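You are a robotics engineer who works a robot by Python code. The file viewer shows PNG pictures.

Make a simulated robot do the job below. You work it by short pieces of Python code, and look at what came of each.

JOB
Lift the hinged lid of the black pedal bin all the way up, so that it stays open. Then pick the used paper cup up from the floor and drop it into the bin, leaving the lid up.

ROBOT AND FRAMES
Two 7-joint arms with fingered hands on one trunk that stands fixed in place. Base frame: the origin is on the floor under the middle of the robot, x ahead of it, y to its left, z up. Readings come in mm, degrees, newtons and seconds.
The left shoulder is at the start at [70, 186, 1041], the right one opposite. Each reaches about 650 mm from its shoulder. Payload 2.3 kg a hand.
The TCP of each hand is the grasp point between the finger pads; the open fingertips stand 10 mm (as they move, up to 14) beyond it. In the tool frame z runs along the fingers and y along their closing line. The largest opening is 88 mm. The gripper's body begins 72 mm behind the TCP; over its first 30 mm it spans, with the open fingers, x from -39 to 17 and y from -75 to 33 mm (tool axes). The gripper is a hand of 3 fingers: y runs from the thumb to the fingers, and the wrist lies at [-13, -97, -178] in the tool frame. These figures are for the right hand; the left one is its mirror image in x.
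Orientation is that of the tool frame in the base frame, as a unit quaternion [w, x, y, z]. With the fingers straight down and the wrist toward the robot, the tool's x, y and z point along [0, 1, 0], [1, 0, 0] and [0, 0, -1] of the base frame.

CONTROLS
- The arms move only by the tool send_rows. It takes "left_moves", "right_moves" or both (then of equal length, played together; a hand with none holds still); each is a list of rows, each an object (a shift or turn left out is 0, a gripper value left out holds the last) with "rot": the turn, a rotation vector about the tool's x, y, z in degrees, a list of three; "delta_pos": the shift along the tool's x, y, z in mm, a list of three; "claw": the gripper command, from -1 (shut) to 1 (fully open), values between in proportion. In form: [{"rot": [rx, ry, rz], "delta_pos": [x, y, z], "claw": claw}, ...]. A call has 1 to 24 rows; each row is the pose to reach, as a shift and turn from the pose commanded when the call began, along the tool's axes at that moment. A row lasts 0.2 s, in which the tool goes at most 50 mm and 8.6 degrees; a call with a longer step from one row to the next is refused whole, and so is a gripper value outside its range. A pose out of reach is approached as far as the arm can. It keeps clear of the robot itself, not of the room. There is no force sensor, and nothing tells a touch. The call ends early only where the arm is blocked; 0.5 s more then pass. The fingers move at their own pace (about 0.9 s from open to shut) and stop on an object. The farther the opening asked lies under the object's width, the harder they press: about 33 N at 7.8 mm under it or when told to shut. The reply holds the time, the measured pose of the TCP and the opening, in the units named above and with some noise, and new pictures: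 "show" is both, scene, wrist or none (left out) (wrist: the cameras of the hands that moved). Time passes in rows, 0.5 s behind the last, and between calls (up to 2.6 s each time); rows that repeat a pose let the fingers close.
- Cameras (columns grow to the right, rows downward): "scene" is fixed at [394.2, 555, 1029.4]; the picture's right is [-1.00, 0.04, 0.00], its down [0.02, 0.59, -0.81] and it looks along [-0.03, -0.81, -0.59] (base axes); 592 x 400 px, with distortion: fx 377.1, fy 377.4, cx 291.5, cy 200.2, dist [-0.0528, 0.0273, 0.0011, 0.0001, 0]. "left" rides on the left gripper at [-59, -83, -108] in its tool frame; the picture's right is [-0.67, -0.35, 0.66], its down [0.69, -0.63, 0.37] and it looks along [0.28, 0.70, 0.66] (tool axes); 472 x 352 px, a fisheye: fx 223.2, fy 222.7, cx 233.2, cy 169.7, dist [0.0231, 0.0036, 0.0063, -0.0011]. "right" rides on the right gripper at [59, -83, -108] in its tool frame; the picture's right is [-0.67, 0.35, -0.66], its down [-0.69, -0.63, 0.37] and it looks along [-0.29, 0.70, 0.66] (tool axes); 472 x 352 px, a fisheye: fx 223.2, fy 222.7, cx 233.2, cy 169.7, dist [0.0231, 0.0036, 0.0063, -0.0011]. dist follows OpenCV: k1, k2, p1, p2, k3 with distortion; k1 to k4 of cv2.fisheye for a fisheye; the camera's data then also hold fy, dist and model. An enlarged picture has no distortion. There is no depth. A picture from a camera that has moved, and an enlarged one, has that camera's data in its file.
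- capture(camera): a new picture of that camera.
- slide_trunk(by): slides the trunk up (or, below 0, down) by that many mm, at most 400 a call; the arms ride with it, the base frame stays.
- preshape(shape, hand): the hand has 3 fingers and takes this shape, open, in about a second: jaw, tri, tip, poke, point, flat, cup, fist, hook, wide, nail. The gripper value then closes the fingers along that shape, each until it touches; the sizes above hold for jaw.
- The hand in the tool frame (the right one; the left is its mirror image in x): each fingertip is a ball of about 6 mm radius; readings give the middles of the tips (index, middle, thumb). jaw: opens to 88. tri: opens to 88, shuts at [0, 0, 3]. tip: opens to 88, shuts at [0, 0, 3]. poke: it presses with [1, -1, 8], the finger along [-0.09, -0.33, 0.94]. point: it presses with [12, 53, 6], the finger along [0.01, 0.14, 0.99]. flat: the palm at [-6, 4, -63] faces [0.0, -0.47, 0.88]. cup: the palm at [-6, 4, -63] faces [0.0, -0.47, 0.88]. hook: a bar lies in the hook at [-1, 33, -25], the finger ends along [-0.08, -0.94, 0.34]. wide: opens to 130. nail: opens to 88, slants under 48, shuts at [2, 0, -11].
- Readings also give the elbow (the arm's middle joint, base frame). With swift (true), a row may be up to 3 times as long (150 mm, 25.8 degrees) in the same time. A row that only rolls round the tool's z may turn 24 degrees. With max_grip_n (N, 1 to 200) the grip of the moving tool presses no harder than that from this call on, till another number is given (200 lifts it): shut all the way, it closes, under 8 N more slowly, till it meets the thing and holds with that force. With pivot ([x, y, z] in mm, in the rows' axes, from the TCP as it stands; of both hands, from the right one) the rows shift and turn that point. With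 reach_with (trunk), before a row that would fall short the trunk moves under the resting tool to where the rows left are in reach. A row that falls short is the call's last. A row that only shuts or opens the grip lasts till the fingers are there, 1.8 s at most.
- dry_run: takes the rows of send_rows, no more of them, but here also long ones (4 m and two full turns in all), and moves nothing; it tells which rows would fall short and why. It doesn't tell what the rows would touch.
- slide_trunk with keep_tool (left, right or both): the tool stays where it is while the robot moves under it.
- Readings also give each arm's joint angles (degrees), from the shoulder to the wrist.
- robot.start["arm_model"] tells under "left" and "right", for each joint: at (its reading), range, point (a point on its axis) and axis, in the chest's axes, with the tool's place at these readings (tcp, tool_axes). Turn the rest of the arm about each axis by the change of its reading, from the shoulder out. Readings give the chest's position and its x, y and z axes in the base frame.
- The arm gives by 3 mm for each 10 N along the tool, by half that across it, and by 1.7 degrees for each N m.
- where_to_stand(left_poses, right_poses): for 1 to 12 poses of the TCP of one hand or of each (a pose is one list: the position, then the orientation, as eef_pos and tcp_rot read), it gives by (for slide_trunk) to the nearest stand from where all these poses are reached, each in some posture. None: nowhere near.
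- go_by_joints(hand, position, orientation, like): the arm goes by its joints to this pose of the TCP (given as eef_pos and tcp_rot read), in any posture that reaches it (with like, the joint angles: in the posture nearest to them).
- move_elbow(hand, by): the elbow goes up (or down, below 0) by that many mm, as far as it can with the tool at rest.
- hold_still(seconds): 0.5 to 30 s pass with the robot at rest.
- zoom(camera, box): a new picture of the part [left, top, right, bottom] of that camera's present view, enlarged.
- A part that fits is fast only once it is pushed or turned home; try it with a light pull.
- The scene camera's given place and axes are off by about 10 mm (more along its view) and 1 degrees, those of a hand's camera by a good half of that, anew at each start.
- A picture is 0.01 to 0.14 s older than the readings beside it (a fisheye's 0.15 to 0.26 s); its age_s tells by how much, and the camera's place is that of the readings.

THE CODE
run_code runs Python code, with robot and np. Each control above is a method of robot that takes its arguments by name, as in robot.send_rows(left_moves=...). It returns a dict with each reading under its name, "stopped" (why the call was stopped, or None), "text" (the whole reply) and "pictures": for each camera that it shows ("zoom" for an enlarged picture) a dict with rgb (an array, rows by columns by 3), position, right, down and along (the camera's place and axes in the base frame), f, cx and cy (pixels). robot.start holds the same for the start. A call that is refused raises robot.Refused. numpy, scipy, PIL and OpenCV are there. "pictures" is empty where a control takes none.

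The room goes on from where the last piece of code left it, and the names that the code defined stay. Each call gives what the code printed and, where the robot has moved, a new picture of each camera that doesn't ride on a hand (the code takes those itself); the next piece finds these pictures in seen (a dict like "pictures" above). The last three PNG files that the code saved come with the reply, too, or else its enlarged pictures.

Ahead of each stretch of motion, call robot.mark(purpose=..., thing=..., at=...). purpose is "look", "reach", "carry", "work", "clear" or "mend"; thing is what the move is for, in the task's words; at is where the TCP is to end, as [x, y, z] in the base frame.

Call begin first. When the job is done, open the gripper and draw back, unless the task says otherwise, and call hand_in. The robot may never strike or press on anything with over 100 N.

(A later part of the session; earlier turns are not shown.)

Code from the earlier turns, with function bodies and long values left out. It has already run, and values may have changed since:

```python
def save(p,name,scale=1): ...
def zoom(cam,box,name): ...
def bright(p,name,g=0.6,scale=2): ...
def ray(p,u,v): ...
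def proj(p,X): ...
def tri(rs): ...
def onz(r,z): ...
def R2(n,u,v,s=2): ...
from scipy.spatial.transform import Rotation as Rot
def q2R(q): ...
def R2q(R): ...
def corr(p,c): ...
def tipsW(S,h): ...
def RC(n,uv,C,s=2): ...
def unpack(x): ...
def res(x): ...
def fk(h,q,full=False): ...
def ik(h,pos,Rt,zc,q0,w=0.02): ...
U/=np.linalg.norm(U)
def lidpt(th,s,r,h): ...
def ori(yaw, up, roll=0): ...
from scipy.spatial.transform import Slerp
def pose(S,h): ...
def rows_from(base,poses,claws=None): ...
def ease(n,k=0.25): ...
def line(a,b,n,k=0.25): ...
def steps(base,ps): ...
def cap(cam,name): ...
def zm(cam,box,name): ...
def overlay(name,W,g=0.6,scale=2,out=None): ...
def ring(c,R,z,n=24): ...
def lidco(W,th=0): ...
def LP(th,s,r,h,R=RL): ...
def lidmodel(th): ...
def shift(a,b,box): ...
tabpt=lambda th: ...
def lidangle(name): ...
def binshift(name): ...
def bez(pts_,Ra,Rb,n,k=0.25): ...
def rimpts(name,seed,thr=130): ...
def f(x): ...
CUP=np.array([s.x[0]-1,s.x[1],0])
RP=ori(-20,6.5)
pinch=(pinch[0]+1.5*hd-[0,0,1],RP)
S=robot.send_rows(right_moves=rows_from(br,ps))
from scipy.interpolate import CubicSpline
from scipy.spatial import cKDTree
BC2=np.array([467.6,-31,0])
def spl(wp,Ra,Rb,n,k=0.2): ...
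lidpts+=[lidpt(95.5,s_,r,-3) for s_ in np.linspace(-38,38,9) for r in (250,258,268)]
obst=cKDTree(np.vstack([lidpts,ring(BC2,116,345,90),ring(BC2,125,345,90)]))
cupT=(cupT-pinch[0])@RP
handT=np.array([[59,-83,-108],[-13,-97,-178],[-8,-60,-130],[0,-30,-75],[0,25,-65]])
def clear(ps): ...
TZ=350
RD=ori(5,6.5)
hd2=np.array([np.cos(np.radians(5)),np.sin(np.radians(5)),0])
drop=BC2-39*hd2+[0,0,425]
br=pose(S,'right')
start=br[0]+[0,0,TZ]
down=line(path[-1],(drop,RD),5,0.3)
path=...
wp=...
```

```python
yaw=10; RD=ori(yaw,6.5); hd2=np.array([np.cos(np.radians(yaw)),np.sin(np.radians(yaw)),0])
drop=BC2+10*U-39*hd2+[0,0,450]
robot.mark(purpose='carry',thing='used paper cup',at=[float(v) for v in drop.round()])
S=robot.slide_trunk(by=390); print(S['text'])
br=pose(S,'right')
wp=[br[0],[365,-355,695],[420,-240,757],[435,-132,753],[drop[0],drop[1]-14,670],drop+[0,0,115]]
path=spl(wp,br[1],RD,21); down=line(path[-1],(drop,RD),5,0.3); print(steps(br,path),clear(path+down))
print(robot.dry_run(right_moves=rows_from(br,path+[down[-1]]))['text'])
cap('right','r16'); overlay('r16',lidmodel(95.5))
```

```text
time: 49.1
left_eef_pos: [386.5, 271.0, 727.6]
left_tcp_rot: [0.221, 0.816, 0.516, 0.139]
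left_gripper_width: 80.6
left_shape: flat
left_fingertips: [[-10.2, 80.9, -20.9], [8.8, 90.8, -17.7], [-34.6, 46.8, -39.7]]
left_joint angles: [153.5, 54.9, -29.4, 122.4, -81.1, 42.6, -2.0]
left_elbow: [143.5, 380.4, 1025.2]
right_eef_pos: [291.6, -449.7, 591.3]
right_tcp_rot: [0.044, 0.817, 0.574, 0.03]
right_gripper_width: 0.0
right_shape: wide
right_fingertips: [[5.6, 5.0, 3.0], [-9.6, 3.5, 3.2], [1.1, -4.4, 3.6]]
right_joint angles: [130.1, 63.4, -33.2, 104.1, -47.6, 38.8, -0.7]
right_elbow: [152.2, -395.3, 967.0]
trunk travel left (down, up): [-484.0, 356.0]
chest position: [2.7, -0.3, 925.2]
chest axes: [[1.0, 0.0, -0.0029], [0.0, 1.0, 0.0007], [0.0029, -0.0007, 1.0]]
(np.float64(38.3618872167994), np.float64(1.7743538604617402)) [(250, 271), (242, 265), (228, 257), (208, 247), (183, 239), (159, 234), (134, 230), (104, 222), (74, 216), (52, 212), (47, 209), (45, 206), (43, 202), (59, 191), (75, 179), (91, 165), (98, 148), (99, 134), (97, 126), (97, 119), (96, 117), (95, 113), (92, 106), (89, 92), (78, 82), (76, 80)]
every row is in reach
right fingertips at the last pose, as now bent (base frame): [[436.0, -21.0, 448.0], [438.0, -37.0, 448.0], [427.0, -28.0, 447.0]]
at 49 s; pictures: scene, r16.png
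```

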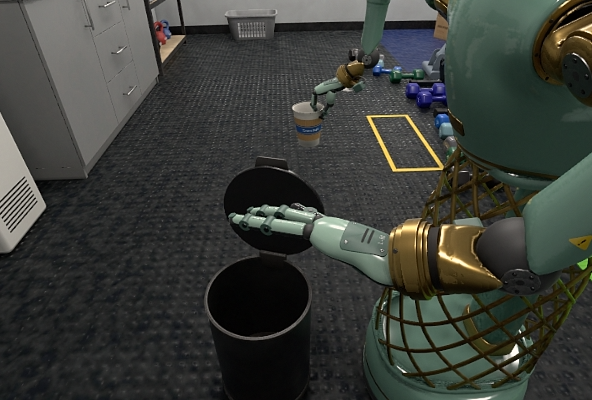

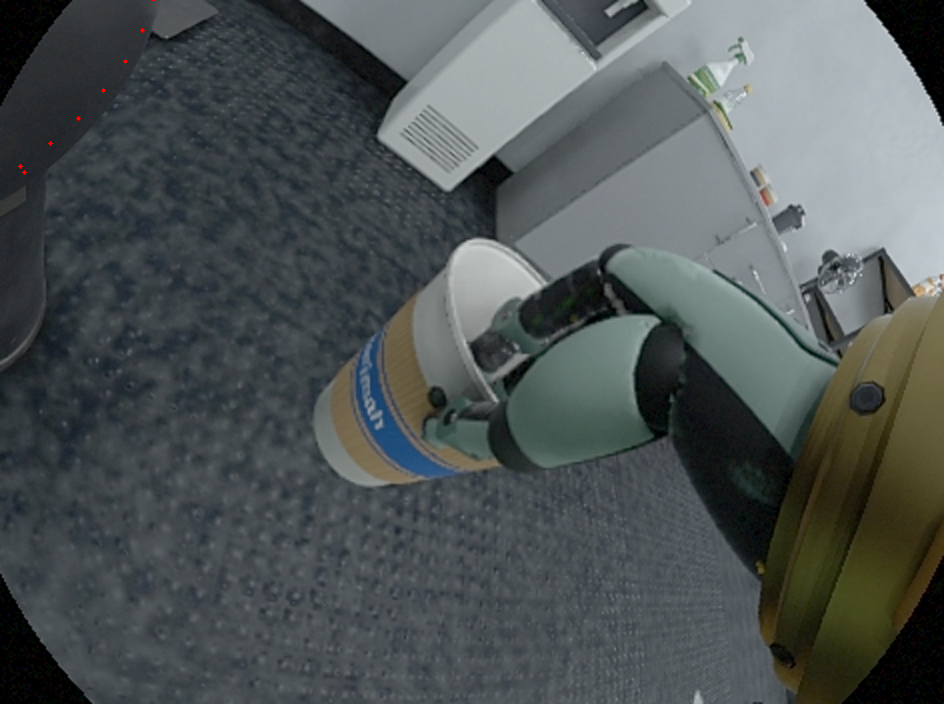

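```python
wp=[br[0],[365,-355,697],[420,-240,760],[435,-132,756],[drop[0],drop[1]-14,670],drop+[0,0,110],drop]
path=spl(wp,br[1],RD,24,0.16); print(steps(br,path),np.array(clear(path)).min(0))
t=robot.dry_run(right_moves=rows_from(br,path))['text']; print(t); assert 'every row' in t
robot.mark(purpose='carry',thing='used paper cup',at=[float(v) for v in drop.round()])
S=robot.send_rows(right_moves=rows_from(br,path)); print(S['text'])
cap('right','r17'); overlay('r17',ring(BC2,120,345,24))
zm('scene',[180,130,340,350],'zs20'); overlay('zs20',None)
```

```text
(np.float64(37.8773558681097), np.float64(1.4789773618488697)) [44 80]
every row is in reach
right fingertips at the last pose, as now bent (base frame): [[436.0, -21.0, 448.0], [438.0, -37.0, 448.0], [427.0, -28.0, 447.0]]
time: 55.8
left_eef_pos: [387.2, 271.6, 727.9]
left_tcp_rot: [0.22, 0.816, 0.517, 0.138]
left_gripper_width: 80.6
left_shape: flat
left_fingertips: [[-10.2, 80.9, -20.9], [8.8, 90.8, -17.7], [-34.6, 46.8, -39.7]]
left_joint angles: [154.1, 54.5, -29.8, 123.0, -80.8, 42.6, -2.2]
left_elbow: [144.7, 378.6, 1026.9]
right_eef_pos: [431.4, -28.1, 451.6]
right_tcp_rot: [0.038, 0.642, 0.764, 0.042]
right_gripper_width: 0.0
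right_shape: wide
right_fingertips: [[5.6, 5.0, 3.0], [-9.2, 5.0, 2.5], [-1.4, -3.1, 1.0]]
right_joint angles: [65.5, -11.4, 16.7, 55.2, 16.9, 36.3, -32.4]
right_elbow: [263.5, -133.4, 811.3]
right joints allow a turn about the tool's z of: [30.0, -30.0]
trunk travel left (down, up): [-484.0, 356.0]
chest position: [2.1, 2.1, 923.2]
chest axes: [[1.0, 0.0, -0.0041], [0.0, 1.0, -0.0024], [0.0041, 0.0024, 1.0]]
at 56 s; pictures: scene, r17.png, zs20.png
```

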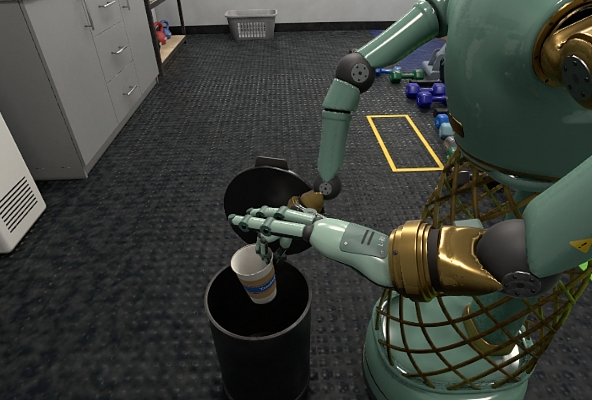

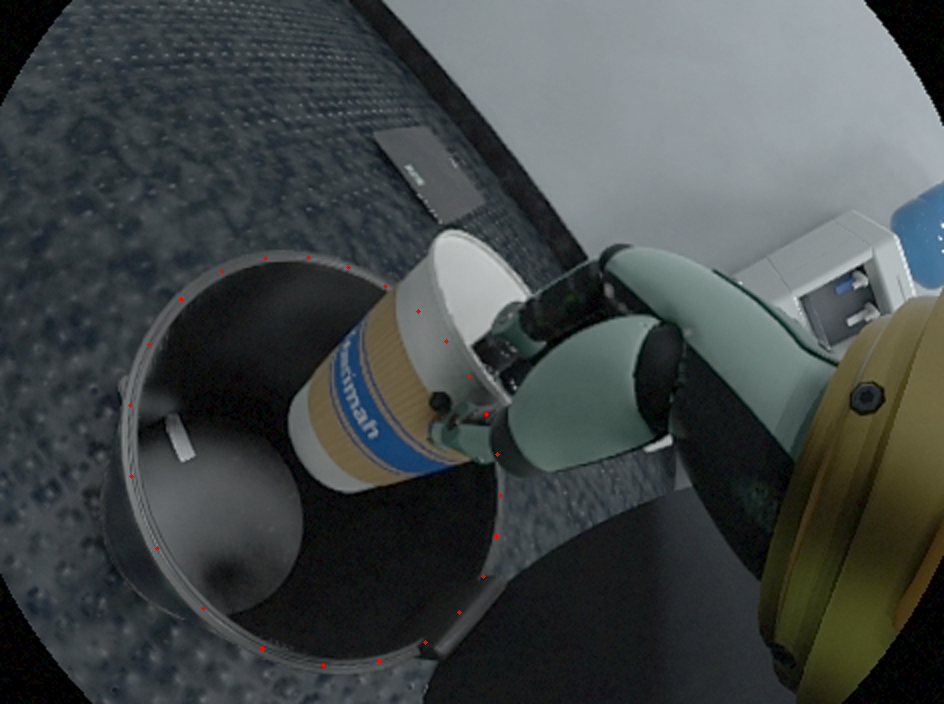

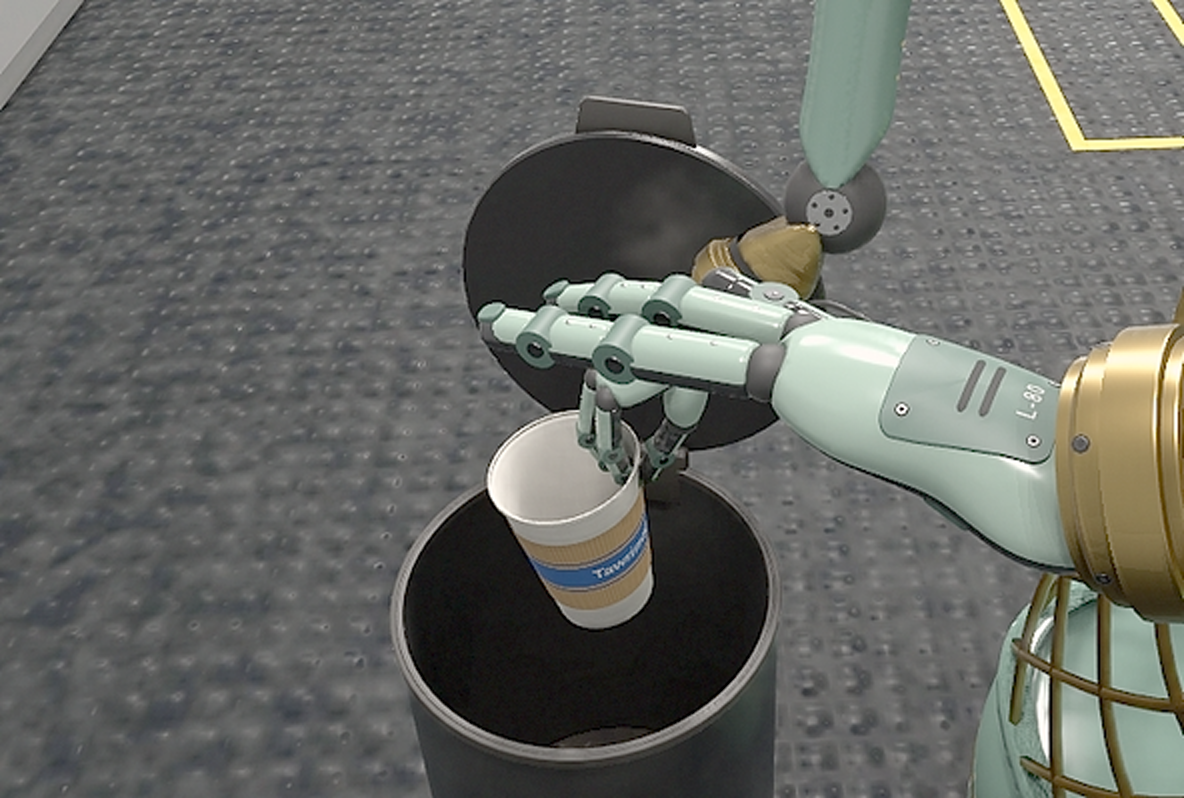

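```python
robot.mark(purpose='clear',thing='used paper cup',at=[float(v) for v in drop.round()])
S=robot.send_rows(right_moves=[{'claw':-0.25}]); print(S['text'])
cap('right','r18'); overlay('r18',None)
```

```text
time: 57.4
left_eef_pos: [387.2, 271.6, 727.9]
left_tcp_rot: [0.22, 0.816, 0.517, 0.138]
left_gripper_width: 80.6
left_shape: flat
left_fingertips: [[-10.2, 80.9, -20.9], [8.8, 90.8, -17.7], [-34.6, 46.8, -39.7]]
left_joint angles: [154.1, 54.5, -29.8, 123.0, -80.8, 42.6, -2.2]
left_elbow: [144.7, 378.6, 1026.9]
right_eef_pos: [431.7, -27.8, 451.9]
right_tcp_rot: [0.039, 0.642, 0.764, 0.043]
right_gripper_width: 46.5
right_shape: wide
right_fingertips: [[5.0, 29.6, 3.0], [-8.9, 29.7, 4.4], [0.1, -30.6, 1.7]]
right_joint angles: [65.5, -11.5, 16.7, 55.2, 17.0, 36.3, -32.5]
right_elbow: [264.8, -134.0, 812.7]
right joints allow a turn about the tool's z of: [30.0, -30.0]
trunk travel left (down, up): [-484.0, 356.0]
chest position: [2.1, 2.1, 923.2]
chest axes: [[1.0, 0.0, -0.0041], [0.0, 1.0, -0.0025], [0.0041, 0.0025, 1.0]]
at 57 s; pictures: scene, r18.png
```

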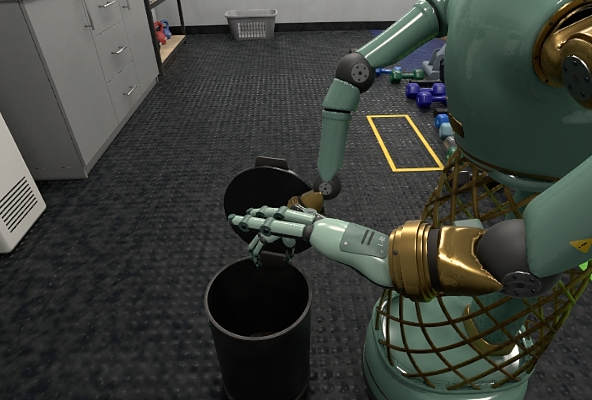

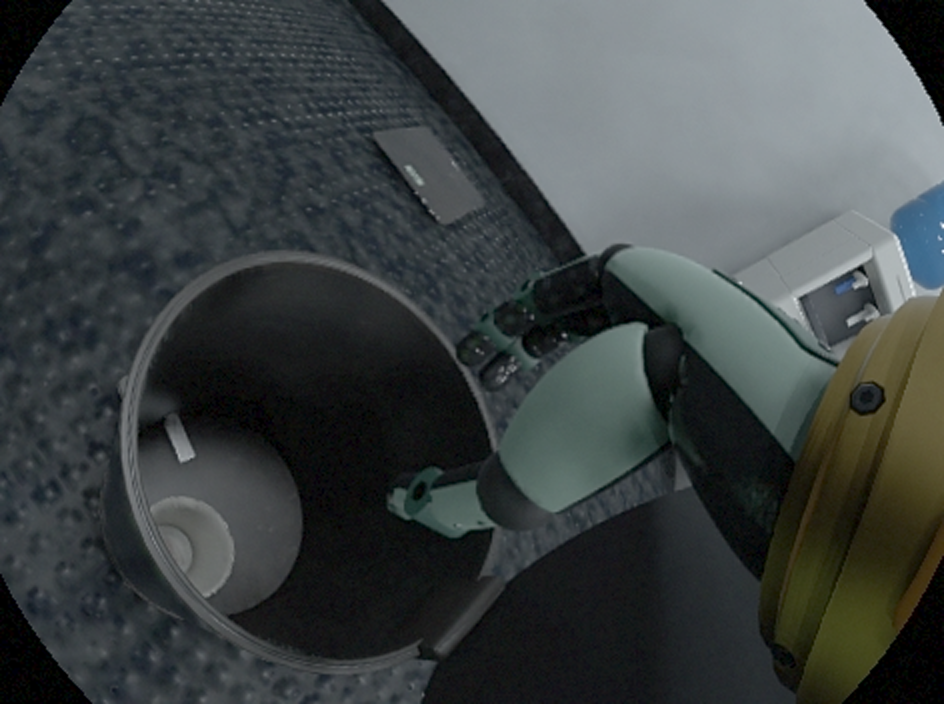

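```python
br=pose(S,'right'); end=(np.array([425,-35,720.]),RD)
ps=line(br,end,9,0.25); cl=list(np.linspace(-0.1,1,9))
t=robot.dry_run(right_moves=rows_from(br,ps,cl))['text']; print(t,steps(br,ps)); assert 'every row' in t
robot.mark(purpose='clear',thing='black pedal bin',at=[float(v) for v in end[0]])
S=robot.send_rows(right_moves=rows_from(br,ps,cl)); print(S['text'])
print(lidangle('tab3'),binshift('rim3'))
cap('right','r19'); overlay('r19',None)
zm('scene',[180,130,340,399],'zs21'); overlay('zs21',None)
```

```text
every row is in reach
right fingertips at the last pose, as now bent (base frame): [[454.0, -25.0, 719.0], [456.0, -39.0, 718.0], [395.0, -41.0, 714.0]] (np.float64(39.58234501753036), np.float64(0.04569778662501163))
time: 60.2
left_eef_pos: [387.4, 271.4, 728.0]
left_tcp_rot: [0.22, 0.816, 0.517, 0.138]
left_gripper_width: 80.6
left_shape: flat
left_fingertips: [[-10.2, 80.9, -20.9], [8.8, 90.8, -17.7], [-34.6, 46.8, -39.7]]
left_joint angles: [152.4, 55.8, -28.6, 122.2, -80.6, 42.5, -3.3]
left_elbow: [142.0, 382.2, 1024.4]
right_eef_pos: [425.1, -35.1, 720.9]
right_tcp_rot: [0.036, 0.642, 0.765, 0.046]
right_gripper_width: 129.8
right_shape: wide
right_fingertips: [[4.9, 69.9, -11.3], [-9.1, 70.5, -10.6], [0.1, -70.5, -12.4]]
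right_joint angles: [133.2, -3.8, 28.3, 117.2, 39.6, 34.6, -37.9]
right_elbow: [251.3, -158.3, 1072.1]
right joints allow a turn about the tool's z of: [30.0, -140.0]
trunk travel left (down, up): [-484.0, 356.0]
chest position: [3.3, 2.8, 929.9]
chest axes: [[1.0, 0.0, -0.004], [0.0, 1.0, -0.0023], [0.004, 0.0023, 1.0]]
(np.float64(95.4), np.float64(1.9), 0.97) ((np.float32(0.92), np.float32(-1.59), 0.857), (np.float32(8.21), np.float32(0.07), 0.976))
at 60 s; pictures: scene, r19.png, zs21.png
```

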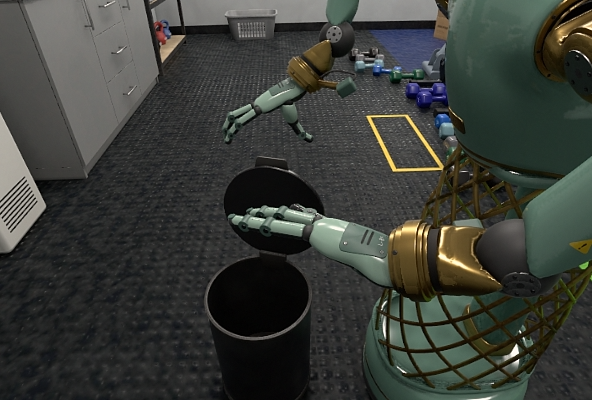

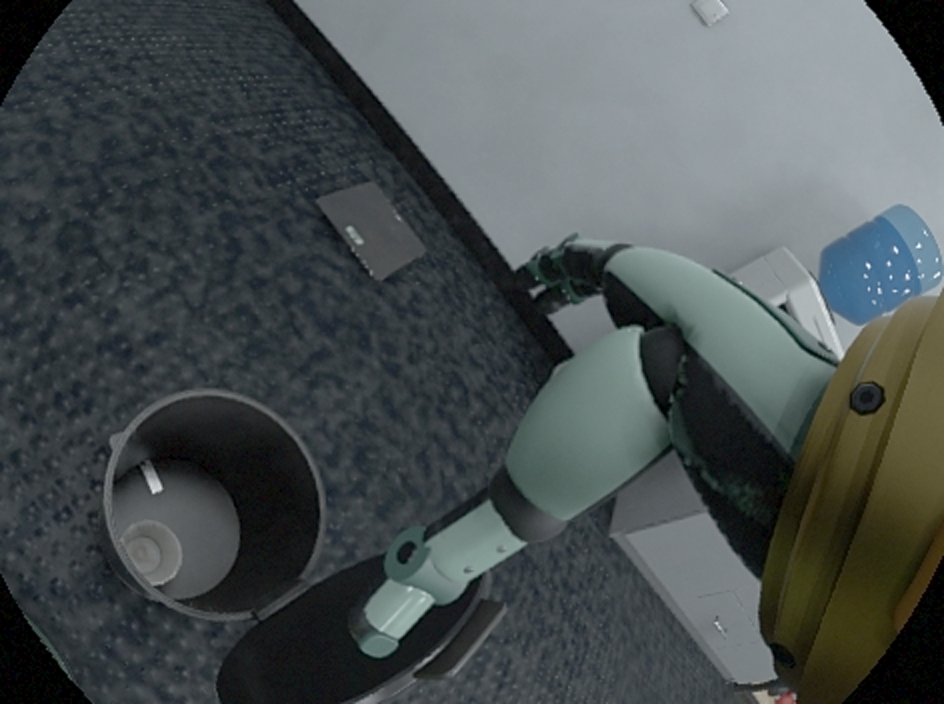

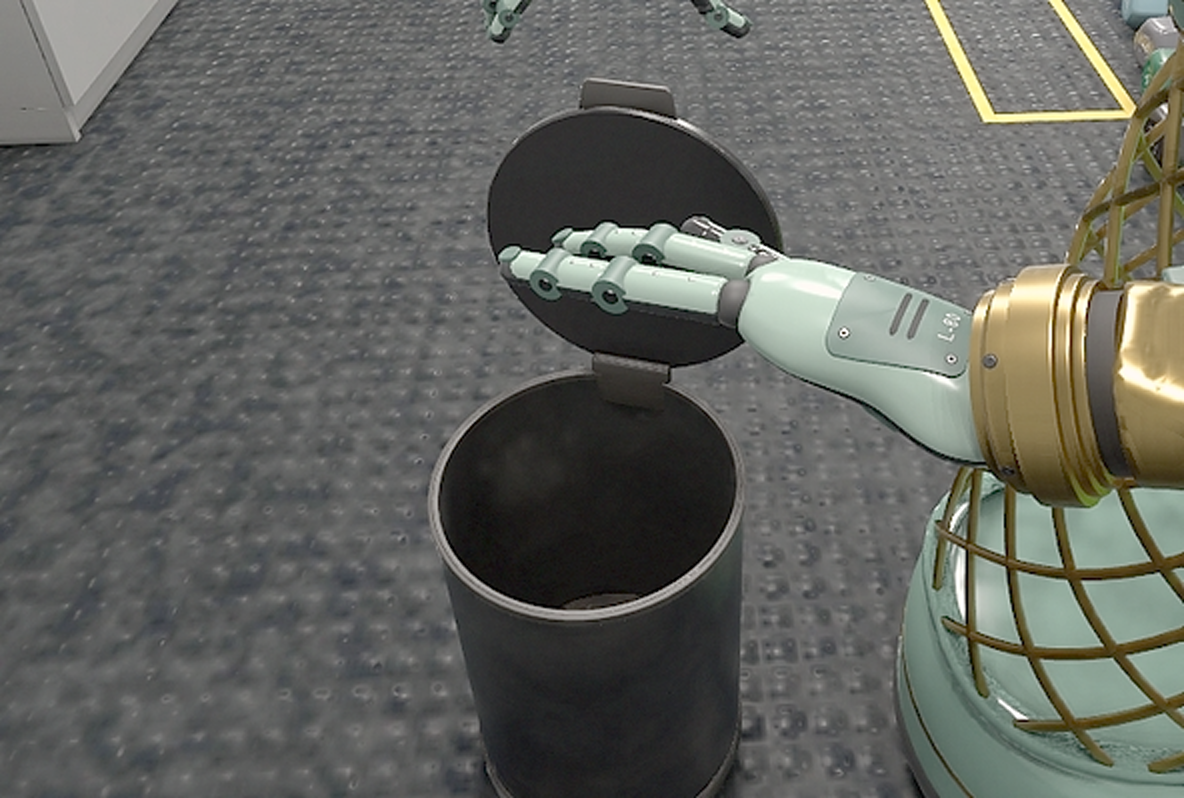

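Request:
hand_in()

```text
Handed in.
```

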